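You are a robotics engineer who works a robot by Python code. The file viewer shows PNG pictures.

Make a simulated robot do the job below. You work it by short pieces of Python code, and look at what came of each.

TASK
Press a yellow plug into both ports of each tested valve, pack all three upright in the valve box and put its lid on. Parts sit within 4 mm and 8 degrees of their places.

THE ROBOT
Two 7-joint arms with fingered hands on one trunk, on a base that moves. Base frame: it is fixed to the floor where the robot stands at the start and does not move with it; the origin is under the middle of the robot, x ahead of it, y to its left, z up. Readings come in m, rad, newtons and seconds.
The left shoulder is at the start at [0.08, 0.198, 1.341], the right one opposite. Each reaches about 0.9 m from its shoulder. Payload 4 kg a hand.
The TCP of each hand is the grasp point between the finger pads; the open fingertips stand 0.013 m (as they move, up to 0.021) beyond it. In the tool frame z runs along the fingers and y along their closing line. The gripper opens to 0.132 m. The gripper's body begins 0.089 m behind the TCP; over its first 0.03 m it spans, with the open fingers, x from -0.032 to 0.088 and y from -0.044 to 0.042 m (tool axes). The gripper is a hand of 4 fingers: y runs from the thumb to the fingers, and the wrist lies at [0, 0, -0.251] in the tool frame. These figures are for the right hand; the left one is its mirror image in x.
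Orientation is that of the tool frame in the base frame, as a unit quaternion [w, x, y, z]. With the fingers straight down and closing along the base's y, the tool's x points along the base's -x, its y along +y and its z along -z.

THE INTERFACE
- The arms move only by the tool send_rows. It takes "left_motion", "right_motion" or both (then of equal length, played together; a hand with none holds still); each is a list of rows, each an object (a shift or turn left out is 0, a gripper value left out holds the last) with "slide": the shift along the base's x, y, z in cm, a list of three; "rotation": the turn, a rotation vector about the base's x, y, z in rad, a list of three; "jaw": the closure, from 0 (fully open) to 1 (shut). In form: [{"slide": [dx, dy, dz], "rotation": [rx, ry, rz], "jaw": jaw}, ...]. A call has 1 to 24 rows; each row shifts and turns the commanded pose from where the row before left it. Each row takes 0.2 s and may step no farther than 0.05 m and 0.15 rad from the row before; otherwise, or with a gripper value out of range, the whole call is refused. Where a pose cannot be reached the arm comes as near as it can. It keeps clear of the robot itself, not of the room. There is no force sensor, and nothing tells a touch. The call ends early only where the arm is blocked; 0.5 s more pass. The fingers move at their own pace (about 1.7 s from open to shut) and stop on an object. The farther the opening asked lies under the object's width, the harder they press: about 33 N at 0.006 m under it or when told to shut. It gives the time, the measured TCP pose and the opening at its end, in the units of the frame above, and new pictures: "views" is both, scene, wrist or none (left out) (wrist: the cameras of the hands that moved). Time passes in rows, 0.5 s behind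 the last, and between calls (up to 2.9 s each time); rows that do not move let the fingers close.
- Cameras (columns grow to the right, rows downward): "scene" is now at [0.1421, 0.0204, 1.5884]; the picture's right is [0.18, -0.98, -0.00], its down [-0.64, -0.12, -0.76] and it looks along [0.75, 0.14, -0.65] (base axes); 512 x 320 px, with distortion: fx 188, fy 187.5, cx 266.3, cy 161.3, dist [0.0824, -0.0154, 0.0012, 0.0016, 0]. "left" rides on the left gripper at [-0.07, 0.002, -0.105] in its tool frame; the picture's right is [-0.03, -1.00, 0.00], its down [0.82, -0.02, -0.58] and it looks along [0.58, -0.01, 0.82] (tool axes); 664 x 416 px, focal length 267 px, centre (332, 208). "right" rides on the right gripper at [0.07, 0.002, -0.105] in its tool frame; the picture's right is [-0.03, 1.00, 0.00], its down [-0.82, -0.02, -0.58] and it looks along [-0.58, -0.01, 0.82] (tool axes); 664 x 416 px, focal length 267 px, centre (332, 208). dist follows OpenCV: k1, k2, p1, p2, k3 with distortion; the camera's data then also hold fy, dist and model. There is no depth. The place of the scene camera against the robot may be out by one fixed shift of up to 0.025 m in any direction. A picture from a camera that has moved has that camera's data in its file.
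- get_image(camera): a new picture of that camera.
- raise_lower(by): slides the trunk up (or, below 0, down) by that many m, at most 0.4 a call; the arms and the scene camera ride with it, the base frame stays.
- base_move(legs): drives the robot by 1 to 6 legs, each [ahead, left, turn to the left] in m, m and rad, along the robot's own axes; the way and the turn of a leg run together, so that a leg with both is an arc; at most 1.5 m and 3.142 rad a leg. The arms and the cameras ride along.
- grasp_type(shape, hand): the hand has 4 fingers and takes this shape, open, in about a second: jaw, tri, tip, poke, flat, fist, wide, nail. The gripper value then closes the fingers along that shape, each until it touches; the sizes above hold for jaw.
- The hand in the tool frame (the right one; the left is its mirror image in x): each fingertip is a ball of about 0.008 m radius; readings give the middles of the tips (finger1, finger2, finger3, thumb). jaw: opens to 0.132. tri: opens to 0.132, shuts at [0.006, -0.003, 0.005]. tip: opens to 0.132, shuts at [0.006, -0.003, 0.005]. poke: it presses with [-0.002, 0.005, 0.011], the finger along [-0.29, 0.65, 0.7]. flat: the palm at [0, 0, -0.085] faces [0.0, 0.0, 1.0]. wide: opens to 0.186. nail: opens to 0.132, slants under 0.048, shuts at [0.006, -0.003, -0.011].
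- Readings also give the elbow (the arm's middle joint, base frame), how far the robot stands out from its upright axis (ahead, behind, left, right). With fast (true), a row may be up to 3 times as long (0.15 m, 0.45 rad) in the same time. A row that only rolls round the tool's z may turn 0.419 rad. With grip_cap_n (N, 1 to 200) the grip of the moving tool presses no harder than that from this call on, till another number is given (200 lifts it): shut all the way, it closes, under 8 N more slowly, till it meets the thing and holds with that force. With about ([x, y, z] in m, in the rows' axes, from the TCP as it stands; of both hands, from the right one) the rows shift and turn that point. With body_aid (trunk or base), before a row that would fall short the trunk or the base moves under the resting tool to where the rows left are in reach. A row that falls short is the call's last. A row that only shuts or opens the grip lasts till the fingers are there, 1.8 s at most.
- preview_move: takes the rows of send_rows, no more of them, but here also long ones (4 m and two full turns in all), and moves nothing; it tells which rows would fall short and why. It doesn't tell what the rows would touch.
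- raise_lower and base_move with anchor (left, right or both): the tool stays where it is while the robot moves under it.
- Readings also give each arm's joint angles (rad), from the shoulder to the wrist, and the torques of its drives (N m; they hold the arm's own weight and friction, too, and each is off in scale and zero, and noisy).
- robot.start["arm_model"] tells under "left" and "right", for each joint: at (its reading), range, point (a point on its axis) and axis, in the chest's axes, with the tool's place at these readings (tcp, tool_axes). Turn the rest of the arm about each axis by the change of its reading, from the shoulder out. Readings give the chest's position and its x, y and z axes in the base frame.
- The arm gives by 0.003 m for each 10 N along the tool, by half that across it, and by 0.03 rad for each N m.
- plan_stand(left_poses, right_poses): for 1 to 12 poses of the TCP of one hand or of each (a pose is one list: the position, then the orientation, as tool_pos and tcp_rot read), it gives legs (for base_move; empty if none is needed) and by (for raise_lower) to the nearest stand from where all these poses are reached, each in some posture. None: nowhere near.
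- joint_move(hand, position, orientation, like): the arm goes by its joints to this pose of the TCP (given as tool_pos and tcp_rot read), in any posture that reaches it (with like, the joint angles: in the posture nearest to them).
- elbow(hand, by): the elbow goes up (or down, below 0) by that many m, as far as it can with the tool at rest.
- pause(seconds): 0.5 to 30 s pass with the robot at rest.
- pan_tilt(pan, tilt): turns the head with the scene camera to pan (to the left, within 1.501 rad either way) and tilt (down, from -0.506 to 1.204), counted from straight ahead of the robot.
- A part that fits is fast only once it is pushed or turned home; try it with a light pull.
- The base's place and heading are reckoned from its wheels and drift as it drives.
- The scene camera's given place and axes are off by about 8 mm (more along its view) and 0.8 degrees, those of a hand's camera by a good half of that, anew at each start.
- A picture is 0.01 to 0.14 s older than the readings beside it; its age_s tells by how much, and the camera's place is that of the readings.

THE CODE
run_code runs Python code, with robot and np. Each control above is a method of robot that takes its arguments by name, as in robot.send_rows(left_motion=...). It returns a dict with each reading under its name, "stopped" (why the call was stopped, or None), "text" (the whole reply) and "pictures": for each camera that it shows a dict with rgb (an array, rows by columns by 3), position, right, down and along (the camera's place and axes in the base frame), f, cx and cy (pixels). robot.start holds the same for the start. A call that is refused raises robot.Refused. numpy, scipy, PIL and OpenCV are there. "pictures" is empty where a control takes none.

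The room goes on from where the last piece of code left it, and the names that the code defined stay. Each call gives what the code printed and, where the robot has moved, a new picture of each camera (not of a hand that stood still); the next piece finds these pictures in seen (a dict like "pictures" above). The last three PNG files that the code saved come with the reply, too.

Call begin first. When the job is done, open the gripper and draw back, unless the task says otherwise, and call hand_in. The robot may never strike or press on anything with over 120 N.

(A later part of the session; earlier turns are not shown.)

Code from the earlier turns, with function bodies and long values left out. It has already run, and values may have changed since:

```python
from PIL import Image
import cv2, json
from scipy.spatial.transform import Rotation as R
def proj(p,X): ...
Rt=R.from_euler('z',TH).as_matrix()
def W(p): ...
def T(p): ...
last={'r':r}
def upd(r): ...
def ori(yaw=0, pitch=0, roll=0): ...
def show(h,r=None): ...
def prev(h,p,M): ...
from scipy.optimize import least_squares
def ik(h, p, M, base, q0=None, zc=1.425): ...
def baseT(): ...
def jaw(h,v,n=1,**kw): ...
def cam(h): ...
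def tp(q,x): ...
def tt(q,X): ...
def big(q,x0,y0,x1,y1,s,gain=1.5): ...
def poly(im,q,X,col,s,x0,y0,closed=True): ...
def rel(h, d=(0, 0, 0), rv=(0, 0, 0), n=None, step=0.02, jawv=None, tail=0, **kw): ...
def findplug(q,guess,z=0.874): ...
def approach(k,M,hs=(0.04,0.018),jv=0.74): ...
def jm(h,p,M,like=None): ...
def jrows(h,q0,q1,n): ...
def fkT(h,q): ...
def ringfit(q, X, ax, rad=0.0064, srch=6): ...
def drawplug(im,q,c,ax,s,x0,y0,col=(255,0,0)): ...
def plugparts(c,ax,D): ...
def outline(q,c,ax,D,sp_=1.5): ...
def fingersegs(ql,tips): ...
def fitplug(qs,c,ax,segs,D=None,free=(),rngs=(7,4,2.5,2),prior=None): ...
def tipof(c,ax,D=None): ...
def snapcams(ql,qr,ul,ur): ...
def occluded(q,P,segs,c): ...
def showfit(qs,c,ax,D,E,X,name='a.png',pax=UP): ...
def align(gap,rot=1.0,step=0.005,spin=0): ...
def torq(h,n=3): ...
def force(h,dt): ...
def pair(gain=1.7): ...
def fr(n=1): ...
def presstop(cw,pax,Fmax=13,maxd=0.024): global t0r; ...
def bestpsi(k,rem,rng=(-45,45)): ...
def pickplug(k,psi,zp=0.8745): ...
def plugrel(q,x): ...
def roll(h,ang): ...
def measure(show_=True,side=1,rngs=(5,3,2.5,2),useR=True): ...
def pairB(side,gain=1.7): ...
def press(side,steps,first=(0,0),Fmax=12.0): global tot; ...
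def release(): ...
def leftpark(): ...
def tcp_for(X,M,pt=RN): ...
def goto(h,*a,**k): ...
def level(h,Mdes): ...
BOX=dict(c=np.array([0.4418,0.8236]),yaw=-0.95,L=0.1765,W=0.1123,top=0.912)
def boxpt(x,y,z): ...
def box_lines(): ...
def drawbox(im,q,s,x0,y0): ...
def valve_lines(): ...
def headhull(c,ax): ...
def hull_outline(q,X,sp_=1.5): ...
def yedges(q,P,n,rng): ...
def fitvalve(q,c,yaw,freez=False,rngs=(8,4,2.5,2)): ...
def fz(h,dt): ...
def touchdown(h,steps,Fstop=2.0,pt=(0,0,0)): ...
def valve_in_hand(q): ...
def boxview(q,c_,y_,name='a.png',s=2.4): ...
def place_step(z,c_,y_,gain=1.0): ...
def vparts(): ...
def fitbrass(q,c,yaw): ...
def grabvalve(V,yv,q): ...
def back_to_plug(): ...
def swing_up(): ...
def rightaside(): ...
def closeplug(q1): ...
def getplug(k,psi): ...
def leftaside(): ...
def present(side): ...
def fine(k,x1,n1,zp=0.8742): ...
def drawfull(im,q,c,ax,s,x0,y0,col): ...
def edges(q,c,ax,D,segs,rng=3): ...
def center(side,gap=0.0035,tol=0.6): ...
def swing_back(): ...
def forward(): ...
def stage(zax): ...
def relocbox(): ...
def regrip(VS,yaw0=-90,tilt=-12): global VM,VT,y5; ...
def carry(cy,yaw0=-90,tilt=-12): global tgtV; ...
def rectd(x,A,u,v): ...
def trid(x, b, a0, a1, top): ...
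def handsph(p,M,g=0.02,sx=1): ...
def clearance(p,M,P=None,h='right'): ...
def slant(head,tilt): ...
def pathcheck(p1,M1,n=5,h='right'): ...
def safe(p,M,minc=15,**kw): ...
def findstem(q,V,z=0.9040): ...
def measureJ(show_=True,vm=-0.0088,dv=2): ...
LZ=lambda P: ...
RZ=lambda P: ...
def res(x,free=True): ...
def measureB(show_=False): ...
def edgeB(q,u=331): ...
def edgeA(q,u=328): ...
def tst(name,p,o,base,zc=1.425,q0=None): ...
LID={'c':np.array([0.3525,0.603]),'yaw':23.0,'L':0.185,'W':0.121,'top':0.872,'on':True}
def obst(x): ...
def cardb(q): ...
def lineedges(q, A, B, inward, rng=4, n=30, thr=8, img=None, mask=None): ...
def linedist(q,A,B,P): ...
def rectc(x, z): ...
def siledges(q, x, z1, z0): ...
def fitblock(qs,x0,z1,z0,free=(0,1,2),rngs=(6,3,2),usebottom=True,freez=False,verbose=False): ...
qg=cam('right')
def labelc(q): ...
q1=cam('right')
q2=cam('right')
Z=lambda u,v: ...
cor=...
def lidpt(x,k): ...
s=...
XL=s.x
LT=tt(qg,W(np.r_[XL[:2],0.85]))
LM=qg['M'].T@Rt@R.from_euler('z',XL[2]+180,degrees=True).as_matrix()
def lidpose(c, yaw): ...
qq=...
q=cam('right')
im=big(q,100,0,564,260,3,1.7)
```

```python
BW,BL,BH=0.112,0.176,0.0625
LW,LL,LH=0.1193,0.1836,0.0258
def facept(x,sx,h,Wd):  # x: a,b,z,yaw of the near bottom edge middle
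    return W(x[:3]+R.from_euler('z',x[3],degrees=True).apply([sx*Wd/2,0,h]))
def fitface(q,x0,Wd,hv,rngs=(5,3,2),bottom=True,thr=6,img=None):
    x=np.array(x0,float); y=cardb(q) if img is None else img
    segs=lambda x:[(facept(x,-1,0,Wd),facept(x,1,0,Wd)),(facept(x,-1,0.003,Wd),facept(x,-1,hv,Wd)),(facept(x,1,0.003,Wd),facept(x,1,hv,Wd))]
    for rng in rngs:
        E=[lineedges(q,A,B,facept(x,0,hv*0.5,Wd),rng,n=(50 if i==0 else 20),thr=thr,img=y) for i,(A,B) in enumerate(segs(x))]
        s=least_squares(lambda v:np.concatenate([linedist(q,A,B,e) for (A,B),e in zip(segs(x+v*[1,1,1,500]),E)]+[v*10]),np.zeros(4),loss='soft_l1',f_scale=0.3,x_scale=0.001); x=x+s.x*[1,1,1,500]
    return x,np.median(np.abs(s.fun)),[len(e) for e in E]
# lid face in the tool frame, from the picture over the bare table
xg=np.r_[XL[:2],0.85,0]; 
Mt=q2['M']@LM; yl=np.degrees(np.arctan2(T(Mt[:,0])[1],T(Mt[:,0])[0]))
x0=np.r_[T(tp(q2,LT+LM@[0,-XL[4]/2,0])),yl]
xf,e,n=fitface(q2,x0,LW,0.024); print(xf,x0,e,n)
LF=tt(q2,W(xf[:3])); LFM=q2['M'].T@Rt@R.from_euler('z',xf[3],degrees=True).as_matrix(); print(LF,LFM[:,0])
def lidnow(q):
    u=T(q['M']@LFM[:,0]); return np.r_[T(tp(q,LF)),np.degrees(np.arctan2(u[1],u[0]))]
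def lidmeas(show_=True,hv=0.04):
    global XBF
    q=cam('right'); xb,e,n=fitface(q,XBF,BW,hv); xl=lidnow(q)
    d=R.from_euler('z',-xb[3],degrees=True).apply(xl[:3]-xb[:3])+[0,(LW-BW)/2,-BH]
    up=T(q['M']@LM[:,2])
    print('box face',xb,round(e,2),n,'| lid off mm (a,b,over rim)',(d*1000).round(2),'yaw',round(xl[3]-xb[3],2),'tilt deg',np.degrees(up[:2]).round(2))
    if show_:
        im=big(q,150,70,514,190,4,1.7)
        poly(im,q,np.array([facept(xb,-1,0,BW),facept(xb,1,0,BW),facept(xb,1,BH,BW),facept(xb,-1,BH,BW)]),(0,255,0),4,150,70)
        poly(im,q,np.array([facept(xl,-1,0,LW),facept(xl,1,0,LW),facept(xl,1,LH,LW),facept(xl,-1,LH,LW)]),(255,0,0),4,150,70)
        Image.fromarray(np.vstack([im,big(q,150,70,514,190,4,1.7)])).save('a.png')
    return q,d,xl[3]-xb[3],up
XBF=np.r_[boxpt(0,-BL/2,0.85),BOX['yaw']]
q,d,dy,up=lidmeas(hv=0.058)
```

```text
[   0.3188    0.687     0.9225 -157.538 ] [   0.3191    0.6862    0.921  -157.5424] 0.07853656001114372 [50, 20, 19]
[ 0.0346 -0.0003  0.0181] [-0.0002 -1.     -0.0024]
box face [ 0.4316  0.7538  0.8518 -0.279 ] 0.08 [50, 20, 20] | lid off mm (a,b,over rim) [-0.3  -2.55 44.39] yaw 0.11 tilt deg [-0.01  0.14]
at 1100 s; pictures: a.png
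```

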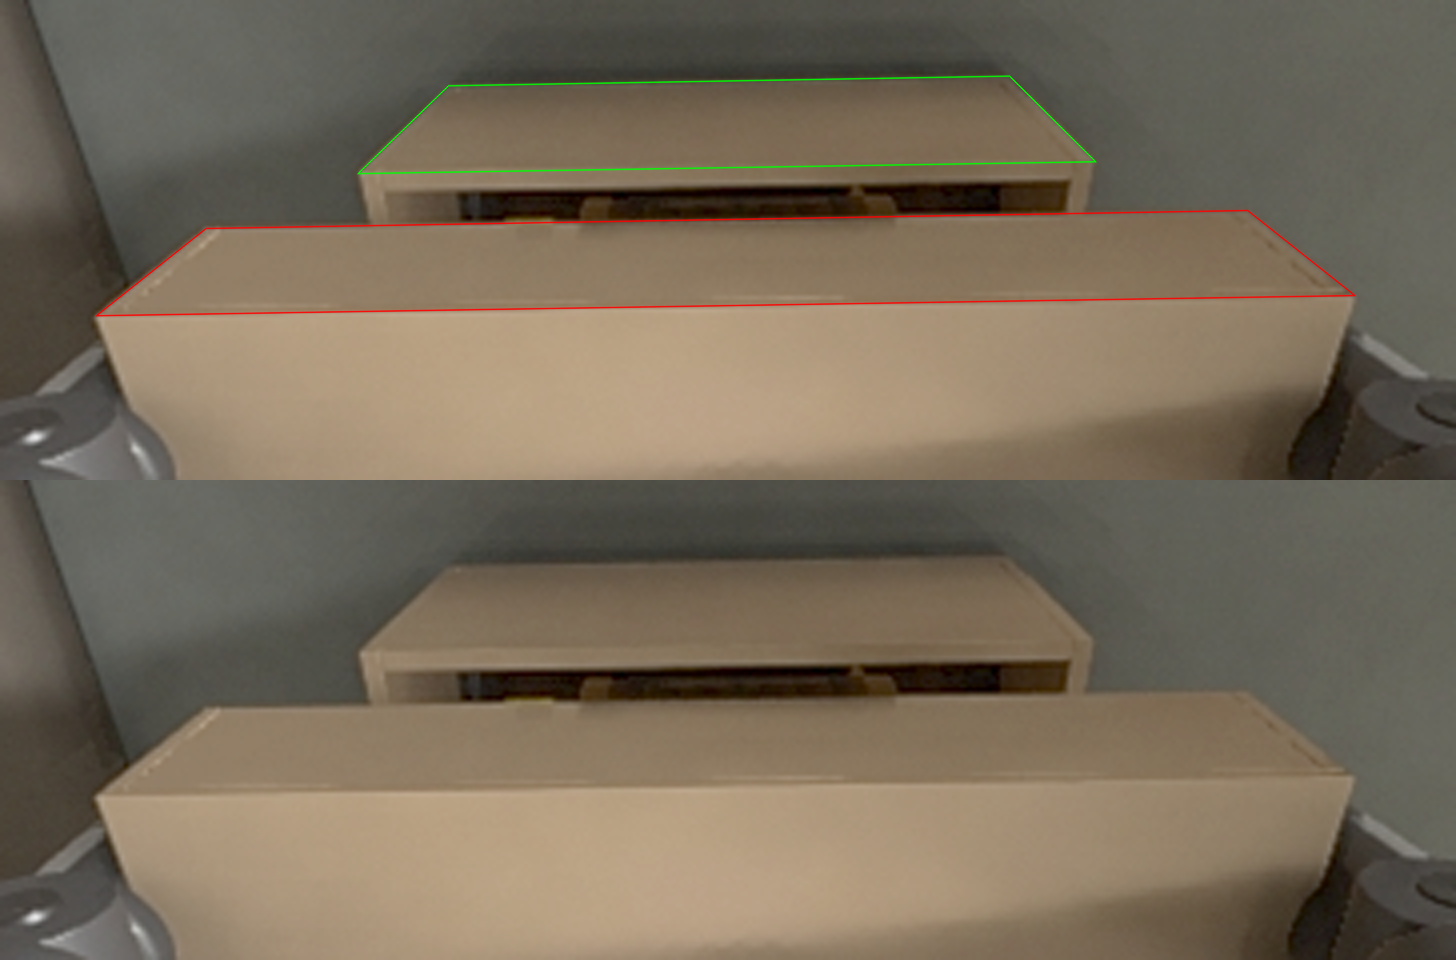

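```python
def lidstep(q,d,dy,up,h,gain=0.8,step=0.006):
    rv=np.array([up[1],-up[0],-np.radians(dy)])*gain*0.8
    if np.linalg.norm(rv)<0.002: rv*=0
    mv=-d*gain; mv[2]=h-d[2]
    arm=T(q['tcp']-tp(q,LF)); rel('right',mv+np.cross(rv,arm),rv,step=step,tail=1)
lidstep(q,d,dy,up,0.022,1.0); q,d,dy,up=lidmeas(False,hv=0.055)
lidstep(q,d,dy,up,0.010); q,d,dy,up=lidmeas(False,hv=0.045)
lidstep(q,d,dy,up,0.004,0.7); q,d,dy,up=lidmeas(True,hv=0.04)
```

```text
box face [ 0.4311  0.7555  0.8518 -0.2558] 0.08 [50, 20, 20] | lid off mm (a,b,over rim) [-1.22  0.   20.83] yaw 0.09 tilt deg [-0.11 -0.02]
box face [ 0.4313  0.7538  0.8515 -0.2034] 0.09 [50, 20, 20] | lid off mm (a,b,over rim) [-0.18  0.13 11.03] yaw -0.43 tilt deg [-0.16  0.19]
box face [ 0.4334  0.7544  0.8508 -0.2123] 0.08 [50, 20, 20] | lid off mm (a,b,over rim) [0.35 0.25 3.38] yaw 0.06 tilt deg [-0.34 -0.24]
at 1103 s; pictures: scene, right, a.png
```

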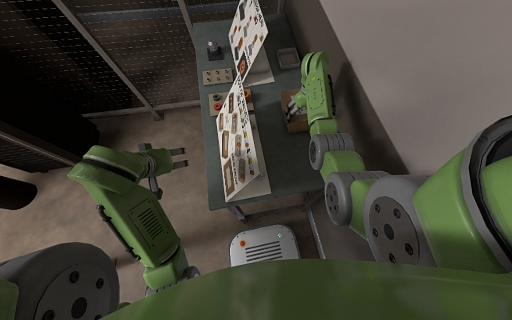

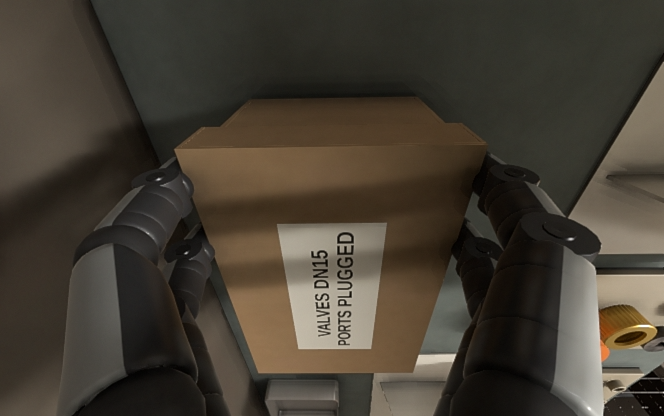

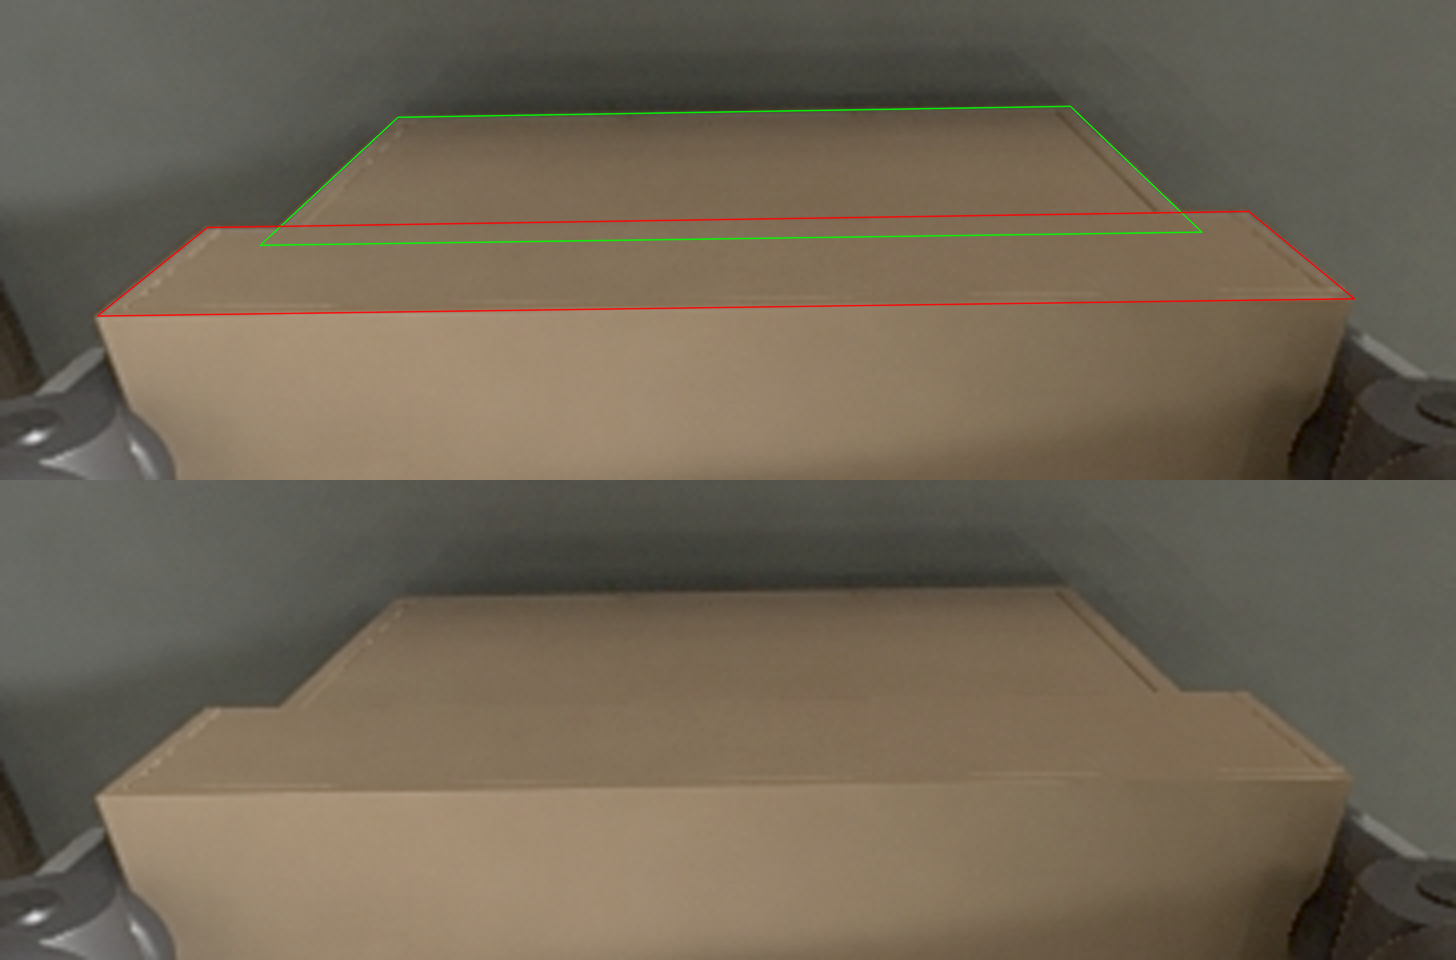

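```python
def faredge(q):
    y=cardb(q); col=y[360:385,300:360].mean(1); dv=col[:-2]-col[2:]; k=np.argmax(dv); w=np.clip(dv-0.4*dv[k],0,None)*(np.abs(np.arange(len(dv))-k)<3); return 361+(w@np.arange(len(dv)))/w.sum()
t0=torq('right',3); print(faredge(q)); tot=0
for i,s_ in enumerate([0.002,0.002,0.002,0.002,0.003,0.003]):
    rel('right',np.r_[-d[:2]*0.5,-s_],step=0.002,tail=1); tot+=s_
    dt=torq('right',2)-t0; F=force('right',dt); q,d,dy,up=lidmeas(i==5,hv=0.025); print('   ',round(tot,4),'F',F.round(1),round(fz('right',dt),1),'far',round(faredge(q),2))
    if fz('right',dt)>2.5 or faredge(q)>374.5: lidmeas(True,hv=0.025); break
```

```text
372.8934274593094
box face [ 0.4317  0.7556  0.8506 -0.2791] 0.07 [50, 20, 20] | lid off mm (a,b,over rim) [0.35 0.36 1.37] yaw 0.06 tilt deg [-0.25 -0.18]
    0.002 F [-0.2  0.1 -0.1] -0.1 far 372.82
box face [ 0.4315  0.7547  0.8504 -0.1895] 0.07 [50, 20, 20] | lid off mm (a,b,over rim) [0.42 0.32 0.18] yaw 0.05 tilt deg [-0.23 -0.3 ]
    0.004 F [-0.2  0.1 -0.1] -0.0 far 372.79
box face [ 0.4311  0.7542  0.8496 -0.1416] 0.06 [50, 20, 20] | lid off mm (a,b,over rim) [-0.8  -0.22 -2.07] yaw 0.03 tilt deg [-0.23 -0.2 ]
    0.006 F [-0.1 -0.4  0.2] -0.1 far 372.72
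box face [ 0.433   0.7551  0.8523 -0.3822] 0.07 [50, 20, 20] | lid off mm (a,b,over rim) [ 0.23 -0.27 -4.47] yaw 0.05 tilt deg [-0.32 -0.21]
    0.008 F [-0.1 -0.1  0. ] -0.1 far 372.66
box face [ 0.4305  0.7553  0.8506 -0.2975] 0.1 [50, 20, 20] | lid off mm (a,b,over rim) [ 0.57 -0.09 -8.13] yaw 0.08 tilt deg [-0.18 -0.27]
    0.011 F [-0.1 -0.1  0. ] -0.1 far 372.62
box face [ 0.4316  0.7556  0.8514 -0.3457] 0.08 [50, 20, 20] | lid off mm (a,b,over rim) [-0.21  0.26 -9.83] yaw 0.11 tilt deg [-0.15 -0.26]
    0.014 F [-0.2  0.3 -0.2] 0.1 far 372.61
at 1115 s; pictures: scene, right, a.png
```

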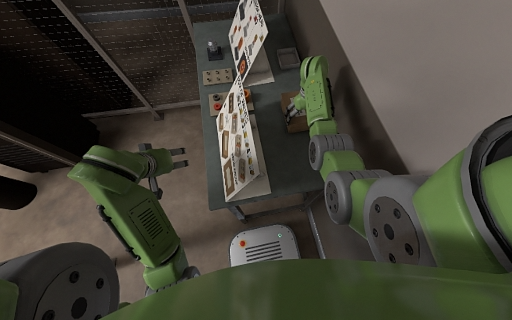

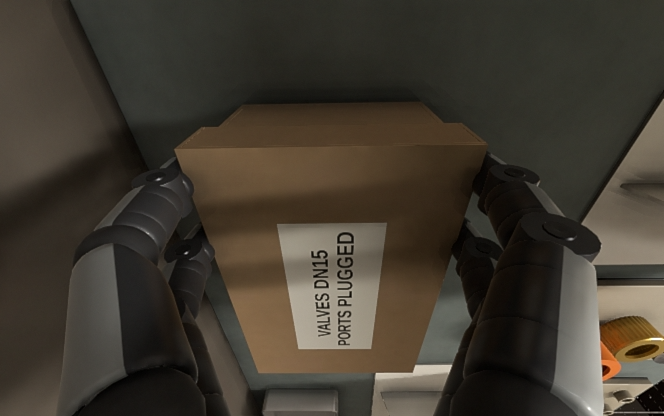

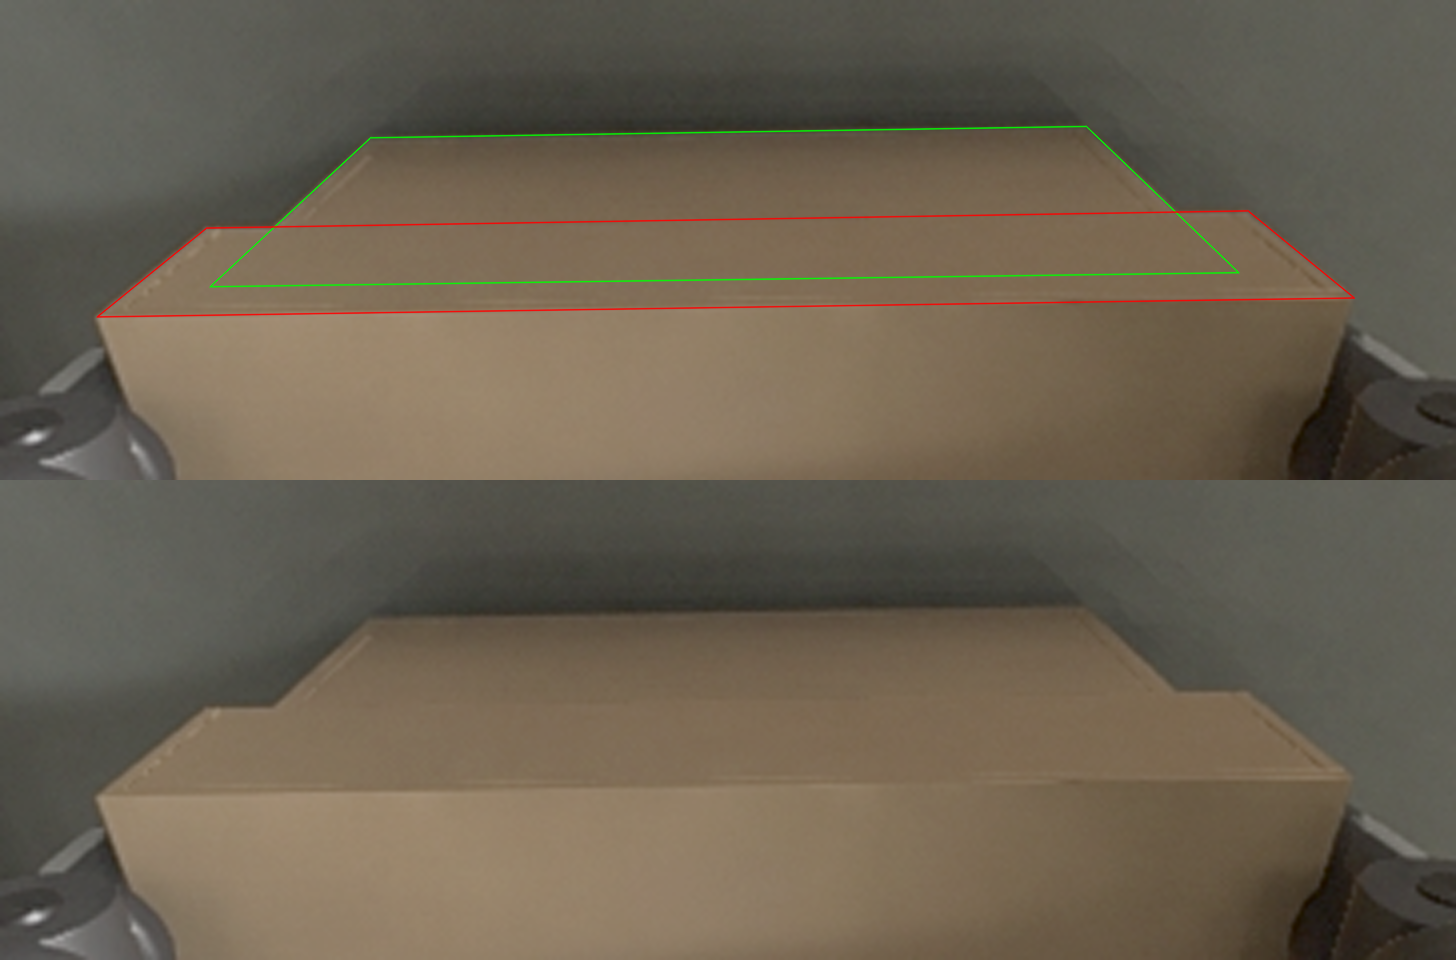

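```python
for i,s_ in enumerate([0.003,0.003,0.003,0.002,0.0015,0.0015,0.0015,0.0015,0.0015]):
    rel('right',np.r_[-d[:2]*0.4,-s_],step=0.002,tail=1); tot+=s_
    dt=torq('right',2)-t0; F=force('right',dt); q,d,dy,up=lidmeas(False,hv=0.016); print('   ',round(tot,4),'F',F.round(1),round(fz('right',dt),1),'far',round(faredge(q),2))
    if fz('right',dt)>3.5 or faredge(q)>375.5: break
lidmeas(True,hv=0.016);
```

```text
box face [ 0.4305  0.7545  0.8506 -0.326 ] 0.09 [50, 20, 20] | lid off mm (a,b,over rim) [ -0.25   0.49 -13.16] yaw 0.03 tilt deg [-0.18 -0.27]
    0.017 F [-0.2  0.   0. ] -0.0 far 372.54
box face [ 0.4317  0.7553  0.8509 -0.2599] 0.07 [50, 20, 20] | lid off mm (a,b,over rim) [  1.24   0.02 -16.94] yaw 0.05 tilt deg [-0.13 -0.25]
    0.02 F [ 0.1 -0.3  0.4] 0.1 far 372.54
box face [ 0.4323  0.7535  0.8518 -0.3366] 0.07 [50, 20, 20] | lid off mm (a,b,over rim) [  0.38   0.58 -19.42] yaw 0.05 tilt deg [-0.26 -0.13]
    0.023 F [-0.1  0.  -0. ] -0.0 far 372.52
box face [ 0.4313  0.7539  0.8515 -0.2544] 0.05 [50, 20, 20] | lid off mm (a,b,over rim) [  0.22  -0.27 -20.77] yaw 0.03 tilt deg [-0.21 -0.17]
    0.025 F [-0.1  0.   0.1] 0.1 far 372.52
box face [ 0.431   0.755   0.851  -0.1977] 0.07 [50, 20, 20] | lid off mm (a,b,over rim) [  0.2   -0.28 -22.64] yaw 0.01 tilt deg [-0.23 -0.29]
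    0.0265 F [-0.2 -0.1  0.1] -0.1 far 372.56
box face [ 0.4316  0.7534  0.8502 -0.2425] 0.09 [50, 20, 20] | lid off mm (a,b,over rim) [  0.39  -0.18 -24.39] yaw 0.08 tilt deg [-0.2 -0.2]
    0.028 F [-0.  -0.1  0.2] 0.1 far 372.46
box face [ 0.4305  0.7537  0.8513 -0.2781] 0.09 [50, 20, 20] | lid off mm (a,b,over rim) [ -0.4   -0.02 -24.94] yaw 0.1 tilt deg [-0.07 -0.25]
    0.0295 F [ 0.6 -0.3  1.8] 1.7 far 371.72
box face [ 0.4304  0.7538  0.8515 -0.2925] 0.07 [50, 20, 20] | lid off mm (a,b,over rim) [ -0.43   0.25 -25.31] yaw 0.12 tilt deg [-0.07 -0.31]
    0.031 F [ 0.2 -1.2  4.9] 3.8 far 371.74
box face [ 0.4304  0.7538  0.8516 -0.3159] 0.08 [50, 20, 20] | lid off mm (a,b,over rim) [ -0.36   0.26 -25.36] yaw 0.14 tilt deg [-0.07 -0.31]
at 1128 s; pictures: scene, right, a.png
```

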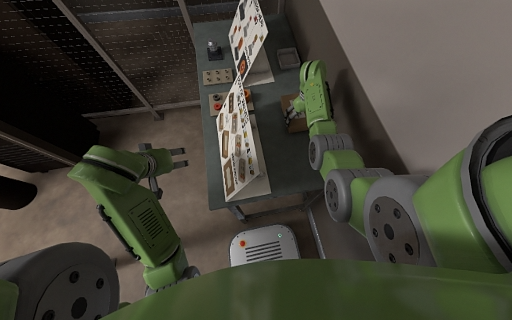

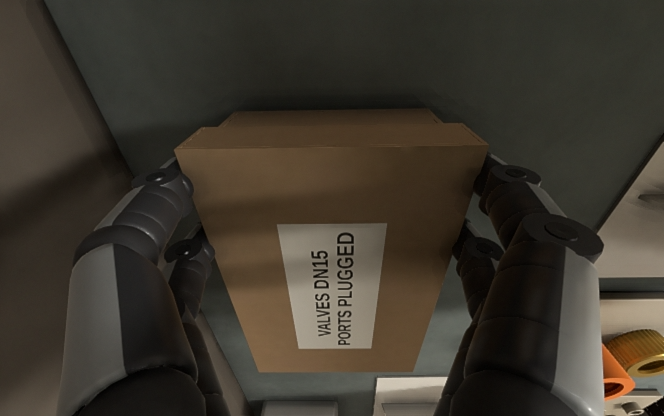

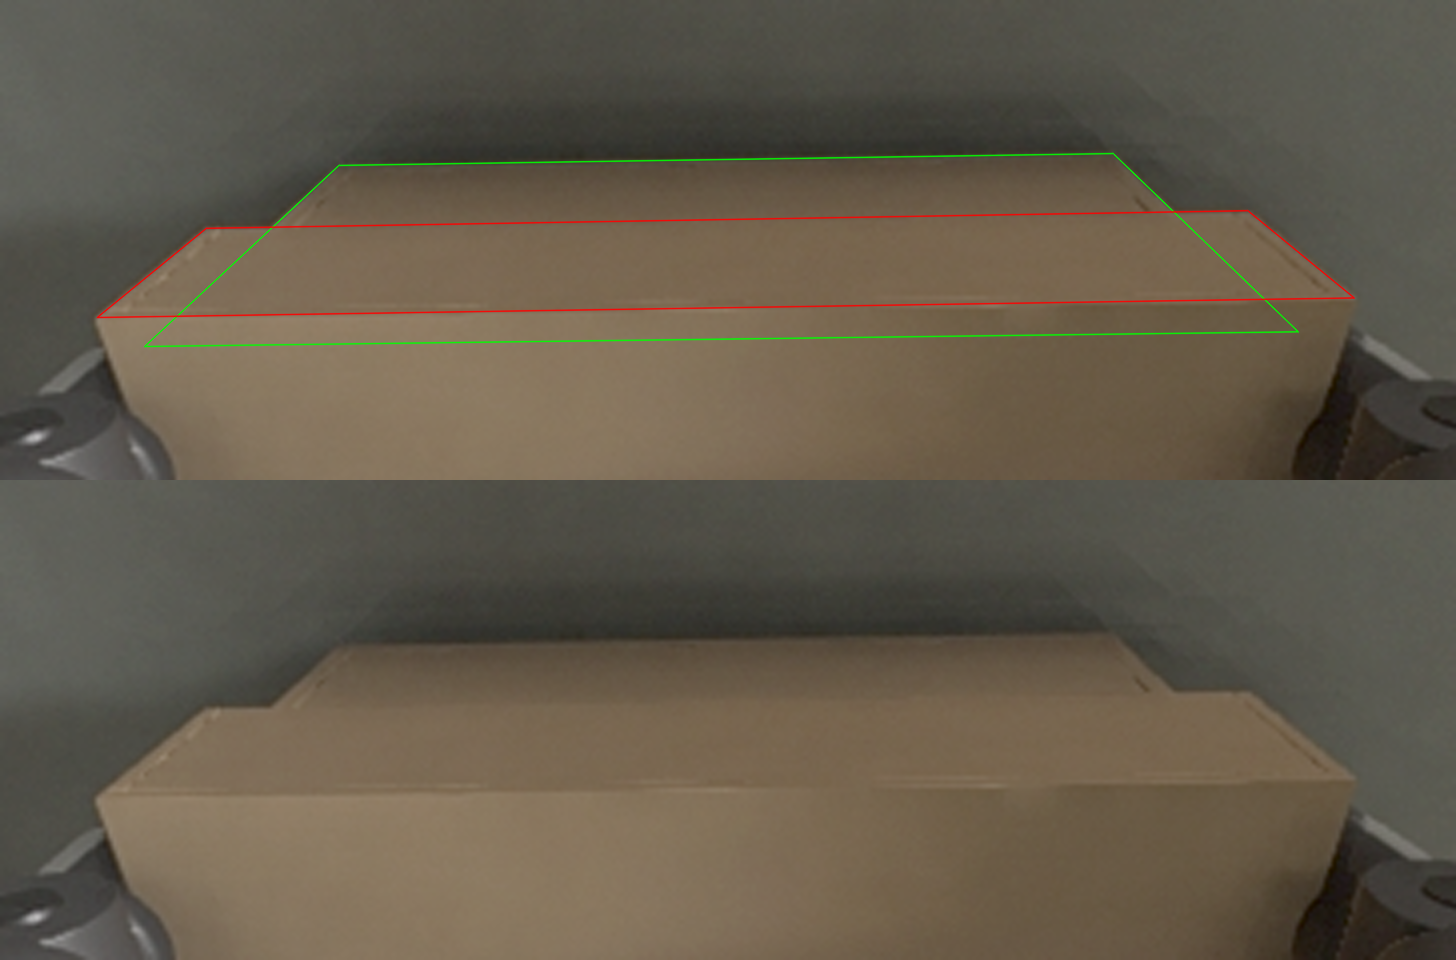

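```python
rel('right',[0,0,0.0015],tail=1)
jaw('right',0.0,4); q=cam('right')
def both(q):
    xb,e,n=fitface(q,XBF,BW,0.012); 
    x0=np.r_[XBF[:2]-[0,0.0036],0.888,XBF[3]]
    xl,e2,n2=fitblock([q],np.r_[BOX['c'],BOX['yaw'],0.120,0.184],0.9145,0.888,usebottom=False,freez=True)
    print('box',xb,'lid top',xl[:3],round(e2,4),round(n2,2))
rel('right',[0,0,0.035],step=0.007,tail=1); qA=cam('right'); both(qA)
jaw('right',1.0,9,grip_cap_n=20); print(last['r']['right_fingertips'])
PC=np.r_[BOX['c'],0.9145+0.013+0.008]
print(prev('right',PC-[0,0,0.02],ori(90,0,0)))
safe(PC,ori(90,0,0),minc=5,step=0.015); show('right')
```

```text
box [ 0.4312  0.7537  0.8506 -0.2156] lid top [ 0.431   0.8425 -0.28  ] 0.914 0.09
[[0.0181, 0.0066, 0.0057], [-0.0177, 0.0047, 0.0048], [-0.0179, -0.0049, 0.0048], [0.0186, -0.0038, 0.0039]]
every row is in reach
right fingertips at the last pose, as now bent (base frame): [[0.928, -0.002, 0.91], [0.961, 0.013, 0.91], [0.965, 0.004, 0.91], [0.932, -0.012, 0.911]]
[0.4313 0.8444 0.9356] min box:fing 31 wall:fing 81 table:fing 93 card1:elbow 153 | now box:fing 30 wall:fing 81 table:fing 92 card1:elbow 153
right T [0.4313 0.8444 0.9356] z-axis [-0.0034  0.0029 -1.    ] y-axis [-1.      0.0057  0.0034] open 0.0001 q [0.147, 0.792, 0.126, 0.613, 2.56, 1.848, 0.843] stopped None
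at 1140 s; pictures: scene, right
```

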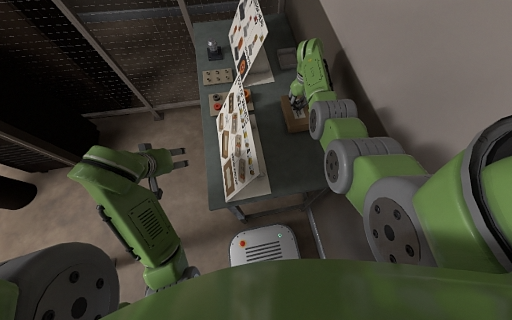

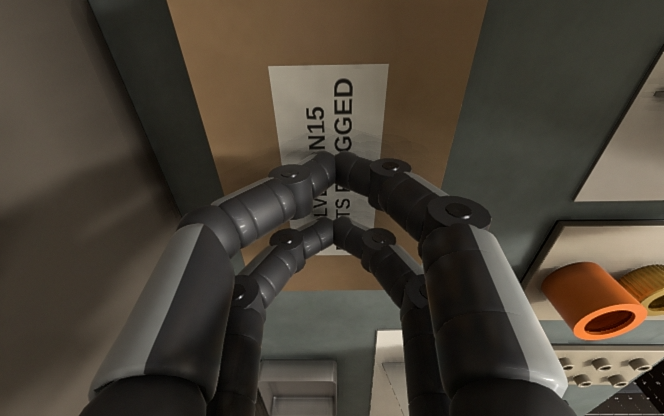

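```python
t0=torq('right',3); tot=0
for s_ in [0.005,0.002,0.002,0.002,0.002,0.002,0.002,0.002,0.002,0.002]:
    rel('right',[0,0,-s_],step=0.002,tail=1); tot+=s_
    dt=torq('right',2)-t0; F=force('right',dt); f=fz('right',dt); q=cam('right')
    print(round(tot,4),F.round(1),round(f,1),T(q['tcp']),np.array(last['r']['right_fingertips'])[:,2].round(4))
    if max(f,F[2])>19: break
upd(robot.pause(seconds=1.0)); qp=cam('right')
rel('right',[0,0,0.02],step=0.004,tail=1)
safe(np.array([0.432,0.783,0.945]),ori(90,0,0),jaw=0.0); jaw('right',0.0,6); qB=cam('right'); both(qB)
Image.fromarray(np.hstack([big(q,132,40,532,400,2,1.7) for q in (qA,qB)])).save('a.png')
```

```text
0.005 [-0.1  0.   0.1] 0.1 [0.4304 0.8434 0.9304] [0.0057 0.0048 0.0048 0.0039]
0.007 [-0.1  0.  -0.1] -0.1 [0.4312 0.8439 0.9291] [0.0057 0.0048 0.0048 0.0039]
0.009 [ 0.2 -0.4  3.6] 3.3 [0.4289 0.8444 0.9295] [0.0057 0.0048 0.0048 0.0039]
0.011 [ 0.  -0.1  3.9] 3.8 [0.43   0.845  0.9272] [0.0057 0.0048 0.0048 0.0039]
0.013 [-0.9 -1.4  6.2] 4.9 [0.431  0.8448 0.9253] [0.0057 0.0048 0.0048 0.0039]
0.015 [-0.7  0.3  7.8] 7.9 [0.4312 0.8448 0.925 ] [0.0057 0.0048 0.0048 0.0039]
0.017 [ 0.9 -0.4 10.3] 10.1 [0.4301 0.8458 0.9267] [0.0057 0.0048 0.0048 0.0039]
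0.019 [ 1.1 -2.4 14. ] 12.0 [0.43   0.8462 0.9269] [0.0057 0.0048 0.0048 0.0039]
0.021 [ 1.2 -2.2 17.4] 15.6 [0.4312 0.8469 0.9256] [0.0057 0.0048 0.0048 0.0039]
0.023 [-0.3 -2.  20.6] 18.9 [0.4314 0.8474 0.9253] [0.0057 0.0048 0.0048 0.0039]
[0.4325 0.7827 0.9432] min box:fing 31 wall:fing 81 table:fing 93 card1:elbow 144 | now box:fing 38 wall:fing 81 table:fing 100 card1:elbow 124
box [ 0.4309  0.7549  0.8508 -0.3218] lid top [ 0.4308  0.8454 -0.37  ] 0.9139 0.09
at 1163 s; pictures: scene, right, a.png
```

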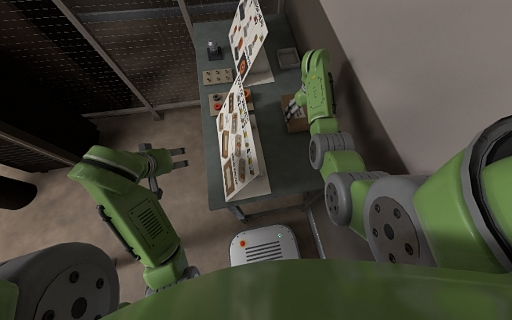

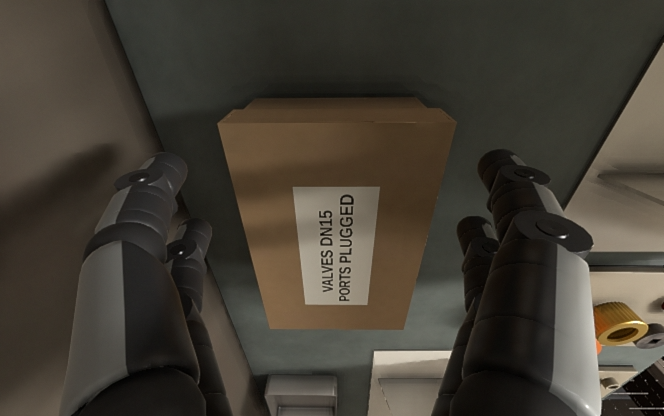

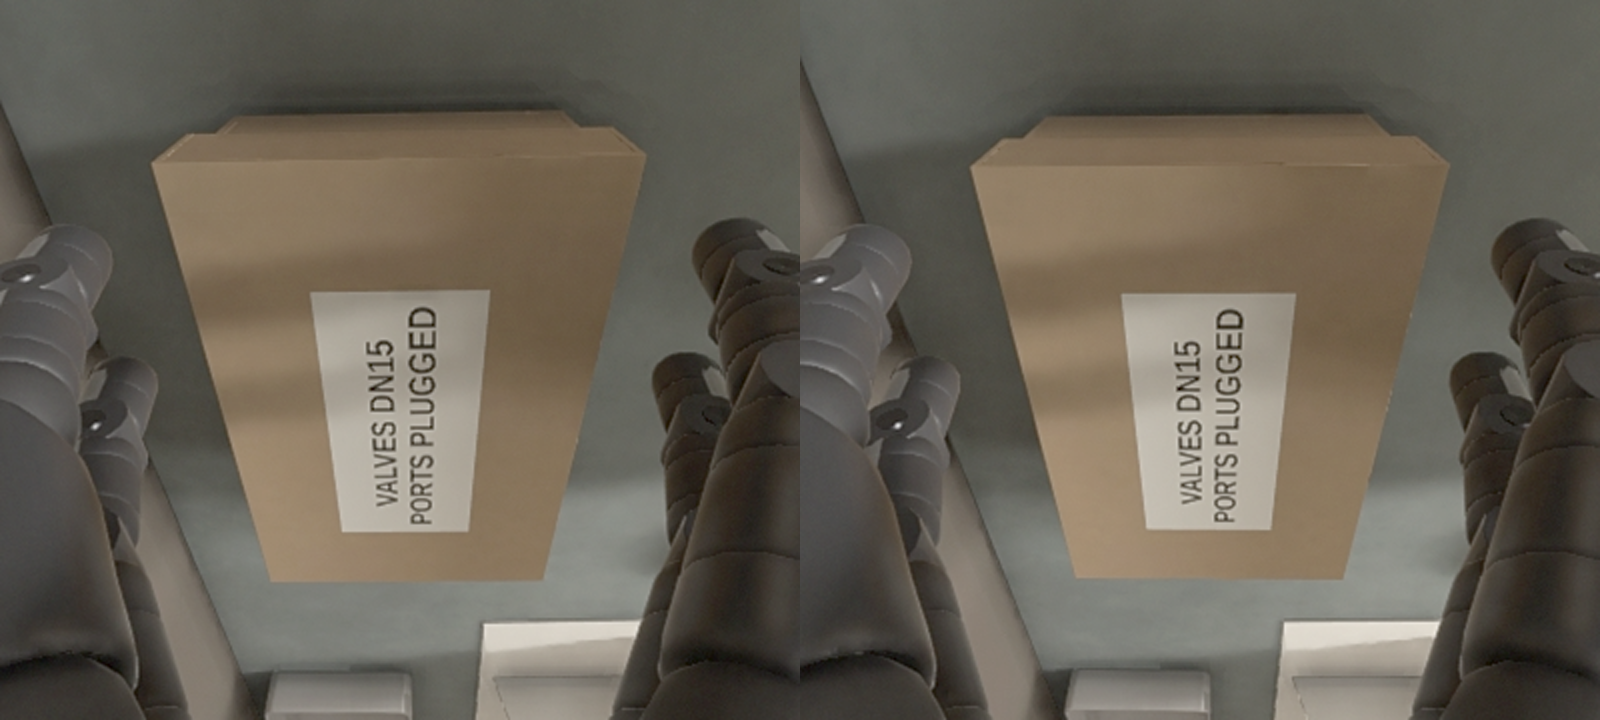

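```python
def overhang(q):
    xb,e,n=fitface(q,XBF,BW,0.012,rngs=(4,2.5,2))
    x,z,e2=fitblock([q],np.r_[BOX['c'],BOX['yaw'],LW,LL],xb[2]+0.0635,0.888,usebottom=False,freez=True)
    # near top corners from side edges and the end face's upright edges
    y=cardb(q); x0=np.r_[x[:2]+R.from_euler('z',x[2],degrees=True).apply([0,-LL/2,0])[:2],z-LH,x[2]]
    def segs(v):
        xx=x0+np.r_[R.from_euler('z',x[2],degrees=True).apply([0,v,0]),0]; return [(facept(xx,s_,0.003,LW),facept(xx,s_,LH-0.002,LW)) for s_ in (-1,1)]
    E=[lineedges(q,A,B,facept(x0,0,LH,LW),3,n=20,img=y) for A,B in segs(0)]
    s=least_squares(lambda v:np.concatenate([linedist(q,A,B,e_) for (A,B),e_ in zip(segs(v[0]),E)]),[0.0],x_scale=0.001,loss='soft_l1',f_scale=0.3)
    print('near overhang mm',round((xb[1]-x0[1]-s.x[0])*1000,2),'(centred 3.65) a-off',round((x0[0]-xb[0])*1000,2),'yaw',round(x[2]-xb[3],2),'top over box bottom',round((z-xb[2])*1000,1),'len corr',round(s.x[0]*1000,2))
overhang(qA); overhang(qB)
safe(np.array([0.43,0.72,0.93]),ori(90,0,10)); qC=cam('right'); overhang(qC)
Image.fromarray(big(qC,200,80,464,300,5,1.7)).save('a.png')
```

```text
near overhang mm 3.83 (centred 3.65) a-off -0.66 yaw -0.06 top over box bottom 64.2 len corr 0.22
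near overhang mm 2.38 (centred 3.65) a-off -0.74 yaw -0.05 top over box bottom 63.9 len corr 0.12
[0.4298 0.721  0.9292] min box:fing 30 wall:fing 82 table:fing 87 card1:elbow 129 | now box:fing 31 table:fing 83 wall:fing 83 card1:elbow 133
near overhang mm 2.19 (centred 3.65) a-off -0.75 yaw -0.01 top over box bottom 63.4 len corr 0.31
at 1164 s; pictures: scene, right, a.png
```

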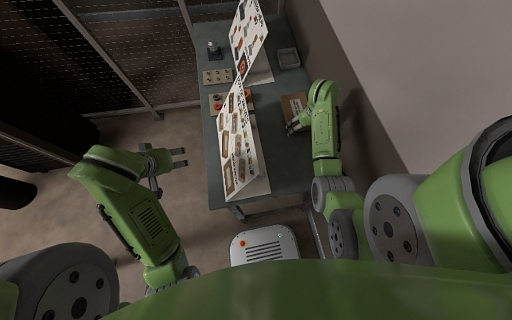

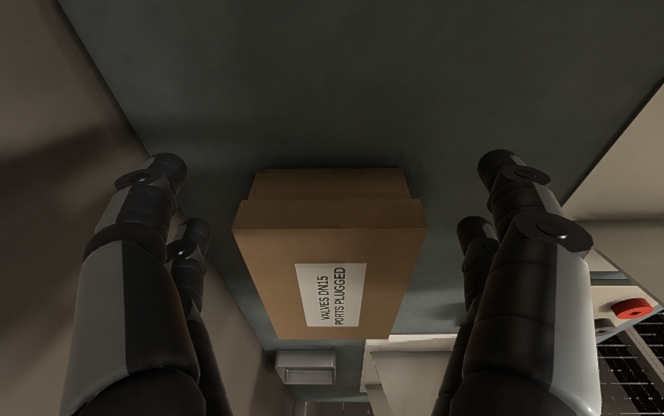

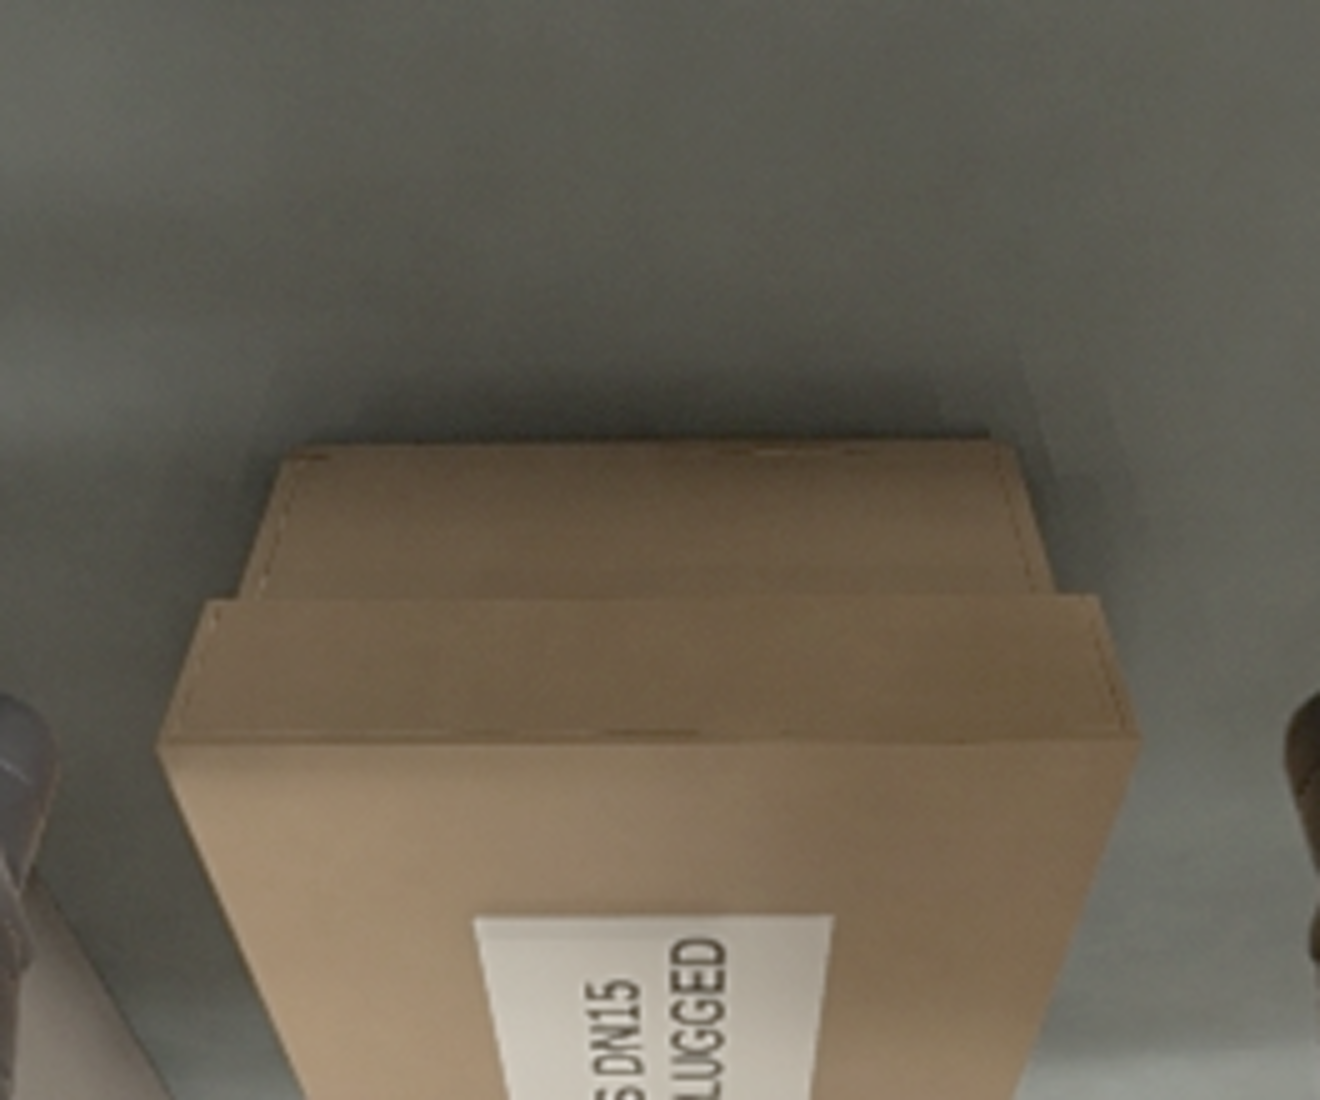

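```python
PGb=np.array([0.4305,0.7835,0.9075])
safe(PGb+[0,0,0.035],ori(89.7,0,0)); q=cam('right')
x,z,e=fitblock([q],np.r_[BOX['c'],BOX['yaw'],LW,LL],0.914,0.888,usebottom=False,freez=True); print(tt(q,W(np.r_[x[:2],z])))
rv,p=level('right',ori(89.7,0,0)); rel('right',(np.r_[x[0],PGb[1],PGb[2]+0.014]-p),rv*0.7,step=0.007,tail=1)
rv,p=level('right',ori(89.7,0,0)); rel('right',(np.r_[x[0],PGb[1],PGb[2]]-p)*[0.5,0.5,1],rv*0.5,step=0.005,tail=1)
overhang(cam('right'))
r=jaw('right',1.0,6,grip_cap_n=6); print(r['right_fingertips'])
q=cam('right'); overhang(q); Image.fromarray(big(q,150,70,514,190,4,1.7)).save('a.png')
```

```text
[0.4261 0.7838 0.9441] min box:fing 29 wall:fing 83 table:fing 86 card1:elbow 128 | now box:fing 39 wall:fing 86 table:fing 101 card1:elbow 122
[-0.0597 -0.0046  0.0298]
near overhang mm 2.23 (centred 3.65) a-off -0.75 yaw -0.07 top over box bottom 63.5 len corr 0.36
[[0.018, 0.0656, 0.0062], [-0.0174, 0.0655, 0.0066], [-0.0175, -0.067, 0.0064], [0.0192, -0.0653, 0.006]]
near overhang mm 2.26 (centred 3.65) a-off 0.17 yaw 0.15 top over box bottom 63.9 len corr 0.63
at 1170 s; pictures: scene, right, a.png
```

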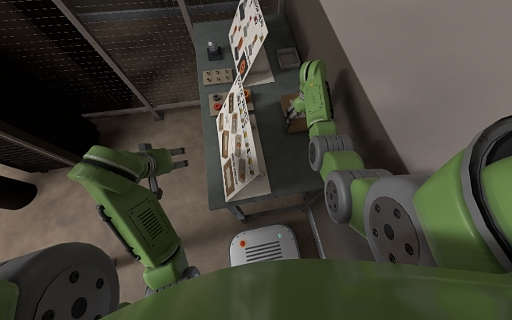

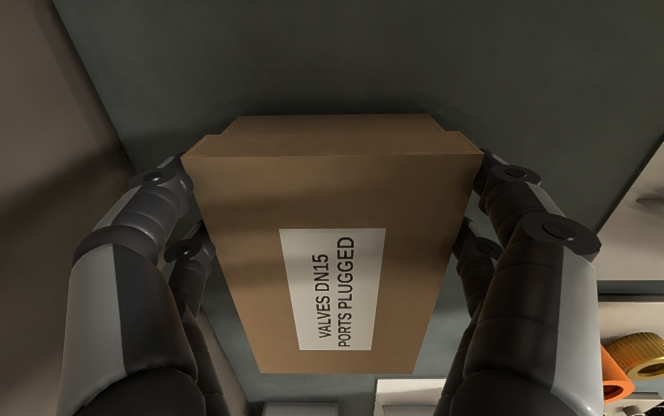

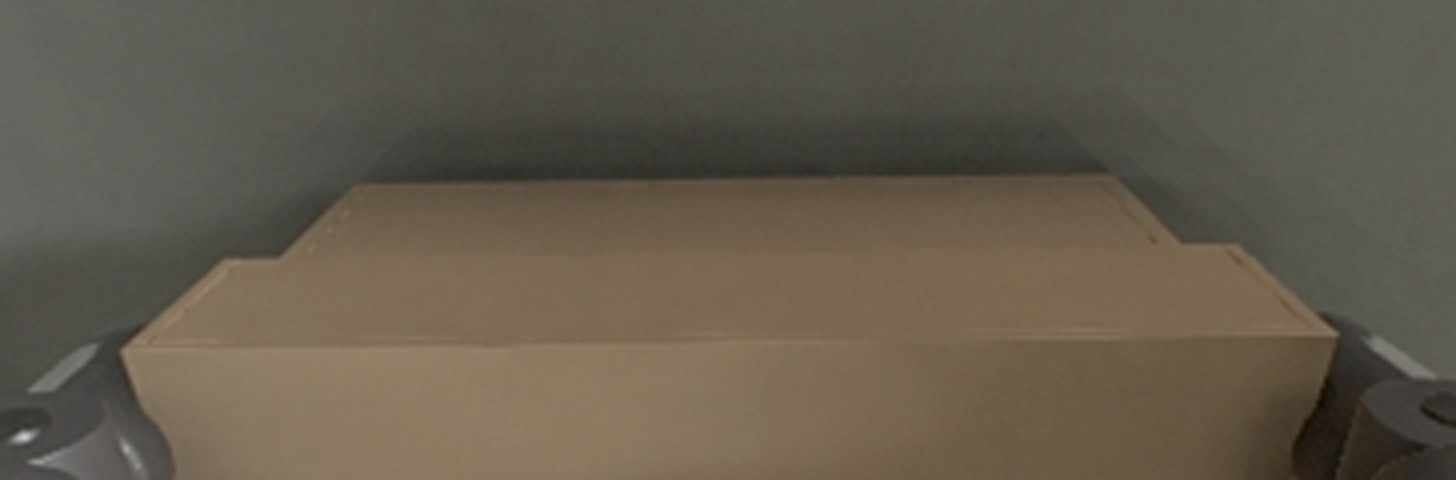

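```python
rel('right',[0,-0.0013,-0.0003],step=0.001,tail=2); overhang(cam('right'))
```

```text
near overhang mm 3.49 (centred 3.65) a-off -0.88 yaw 0.07 top over box bottom 63.9 len corr 0.16
at 1171 s; pictures: scene
```

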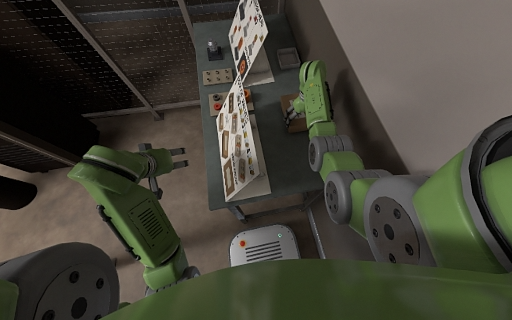

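```python
rel('right',[0.0006,0,0],step=0.001,tail=2); overhang(cam('right'))
jaw('right',0.0,4); overhang(cam('right'))
rel('right',[0,0,0.04],step=0.007,tail=1); overhang(cam('right'))
safe(np.array([0.43,0.72,0.935]),ori(90,0,10)); qC=cam('right'); overhang(qC)
safe(np.array([0.39,0.76,0.98]),ori(60,0,5))
safe(np.array([0.365,0.80,0.965]),ori(25,0,0),minc=20); qD=cam('right')
x,z,e=fitblock([qD],np.r_[BOX['c'],BOX['yaw'],LW,LL],0.914,0.888,usebottom=False,freez=True); print(x,z,e)
Image.fromarray(np.hstack([big(qC,182,80,482,380,3,1.7),big(qD,282,40,582,340,3,1.7)])).save('a.png')
```

```text
near overhang mm 3.52 (centred 3.65) a-off -0.11 yaw 0.15 top over box bottom 63.9 len corr 0.21
near overhang mm 3.58 (centred 3.65) a-off 0.07 yaw 0.18 top over box bottom 64.1 len corr 0.17
near overhang mm 3.45 (centred 3.65) a-off 0.07 yaw 0.15 top over box bottom 63.4 len corr 0.13
[0.4293 0.7183 0.936 ] min box:fing 35 wall:fing 83 table:fing 92 card1:elbow 129 | now box:fing 38 wall:fing 83 table:fing 89 card1:elbow 135
near overhang mm 3.32 (centred 3.65) a-off 0.12 yaw 0.21 top over box bottom 63.6 len corr -0.35
[0.391  0.7602 0.9799] min box:fing 44 wall:fing 90 table:fing 98 card1:elbow 130 | now box:fing 75 card1:elbow 107 wall:fing 119 table:fing 134
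[0.3637 0.8013 0.9641] min box:fing 60 card1:cam 86 table:fing 122 g1:cam 123 | now box:fing 59 card1:cam 85 table:fing 121 g1:cam 121
[ 0.4317  0.8424 -0.0633  0.1193  0.1836] 0.9133790994481596 0.06410712330509753
at 1179 s; pictures: scene, right, a.png
```

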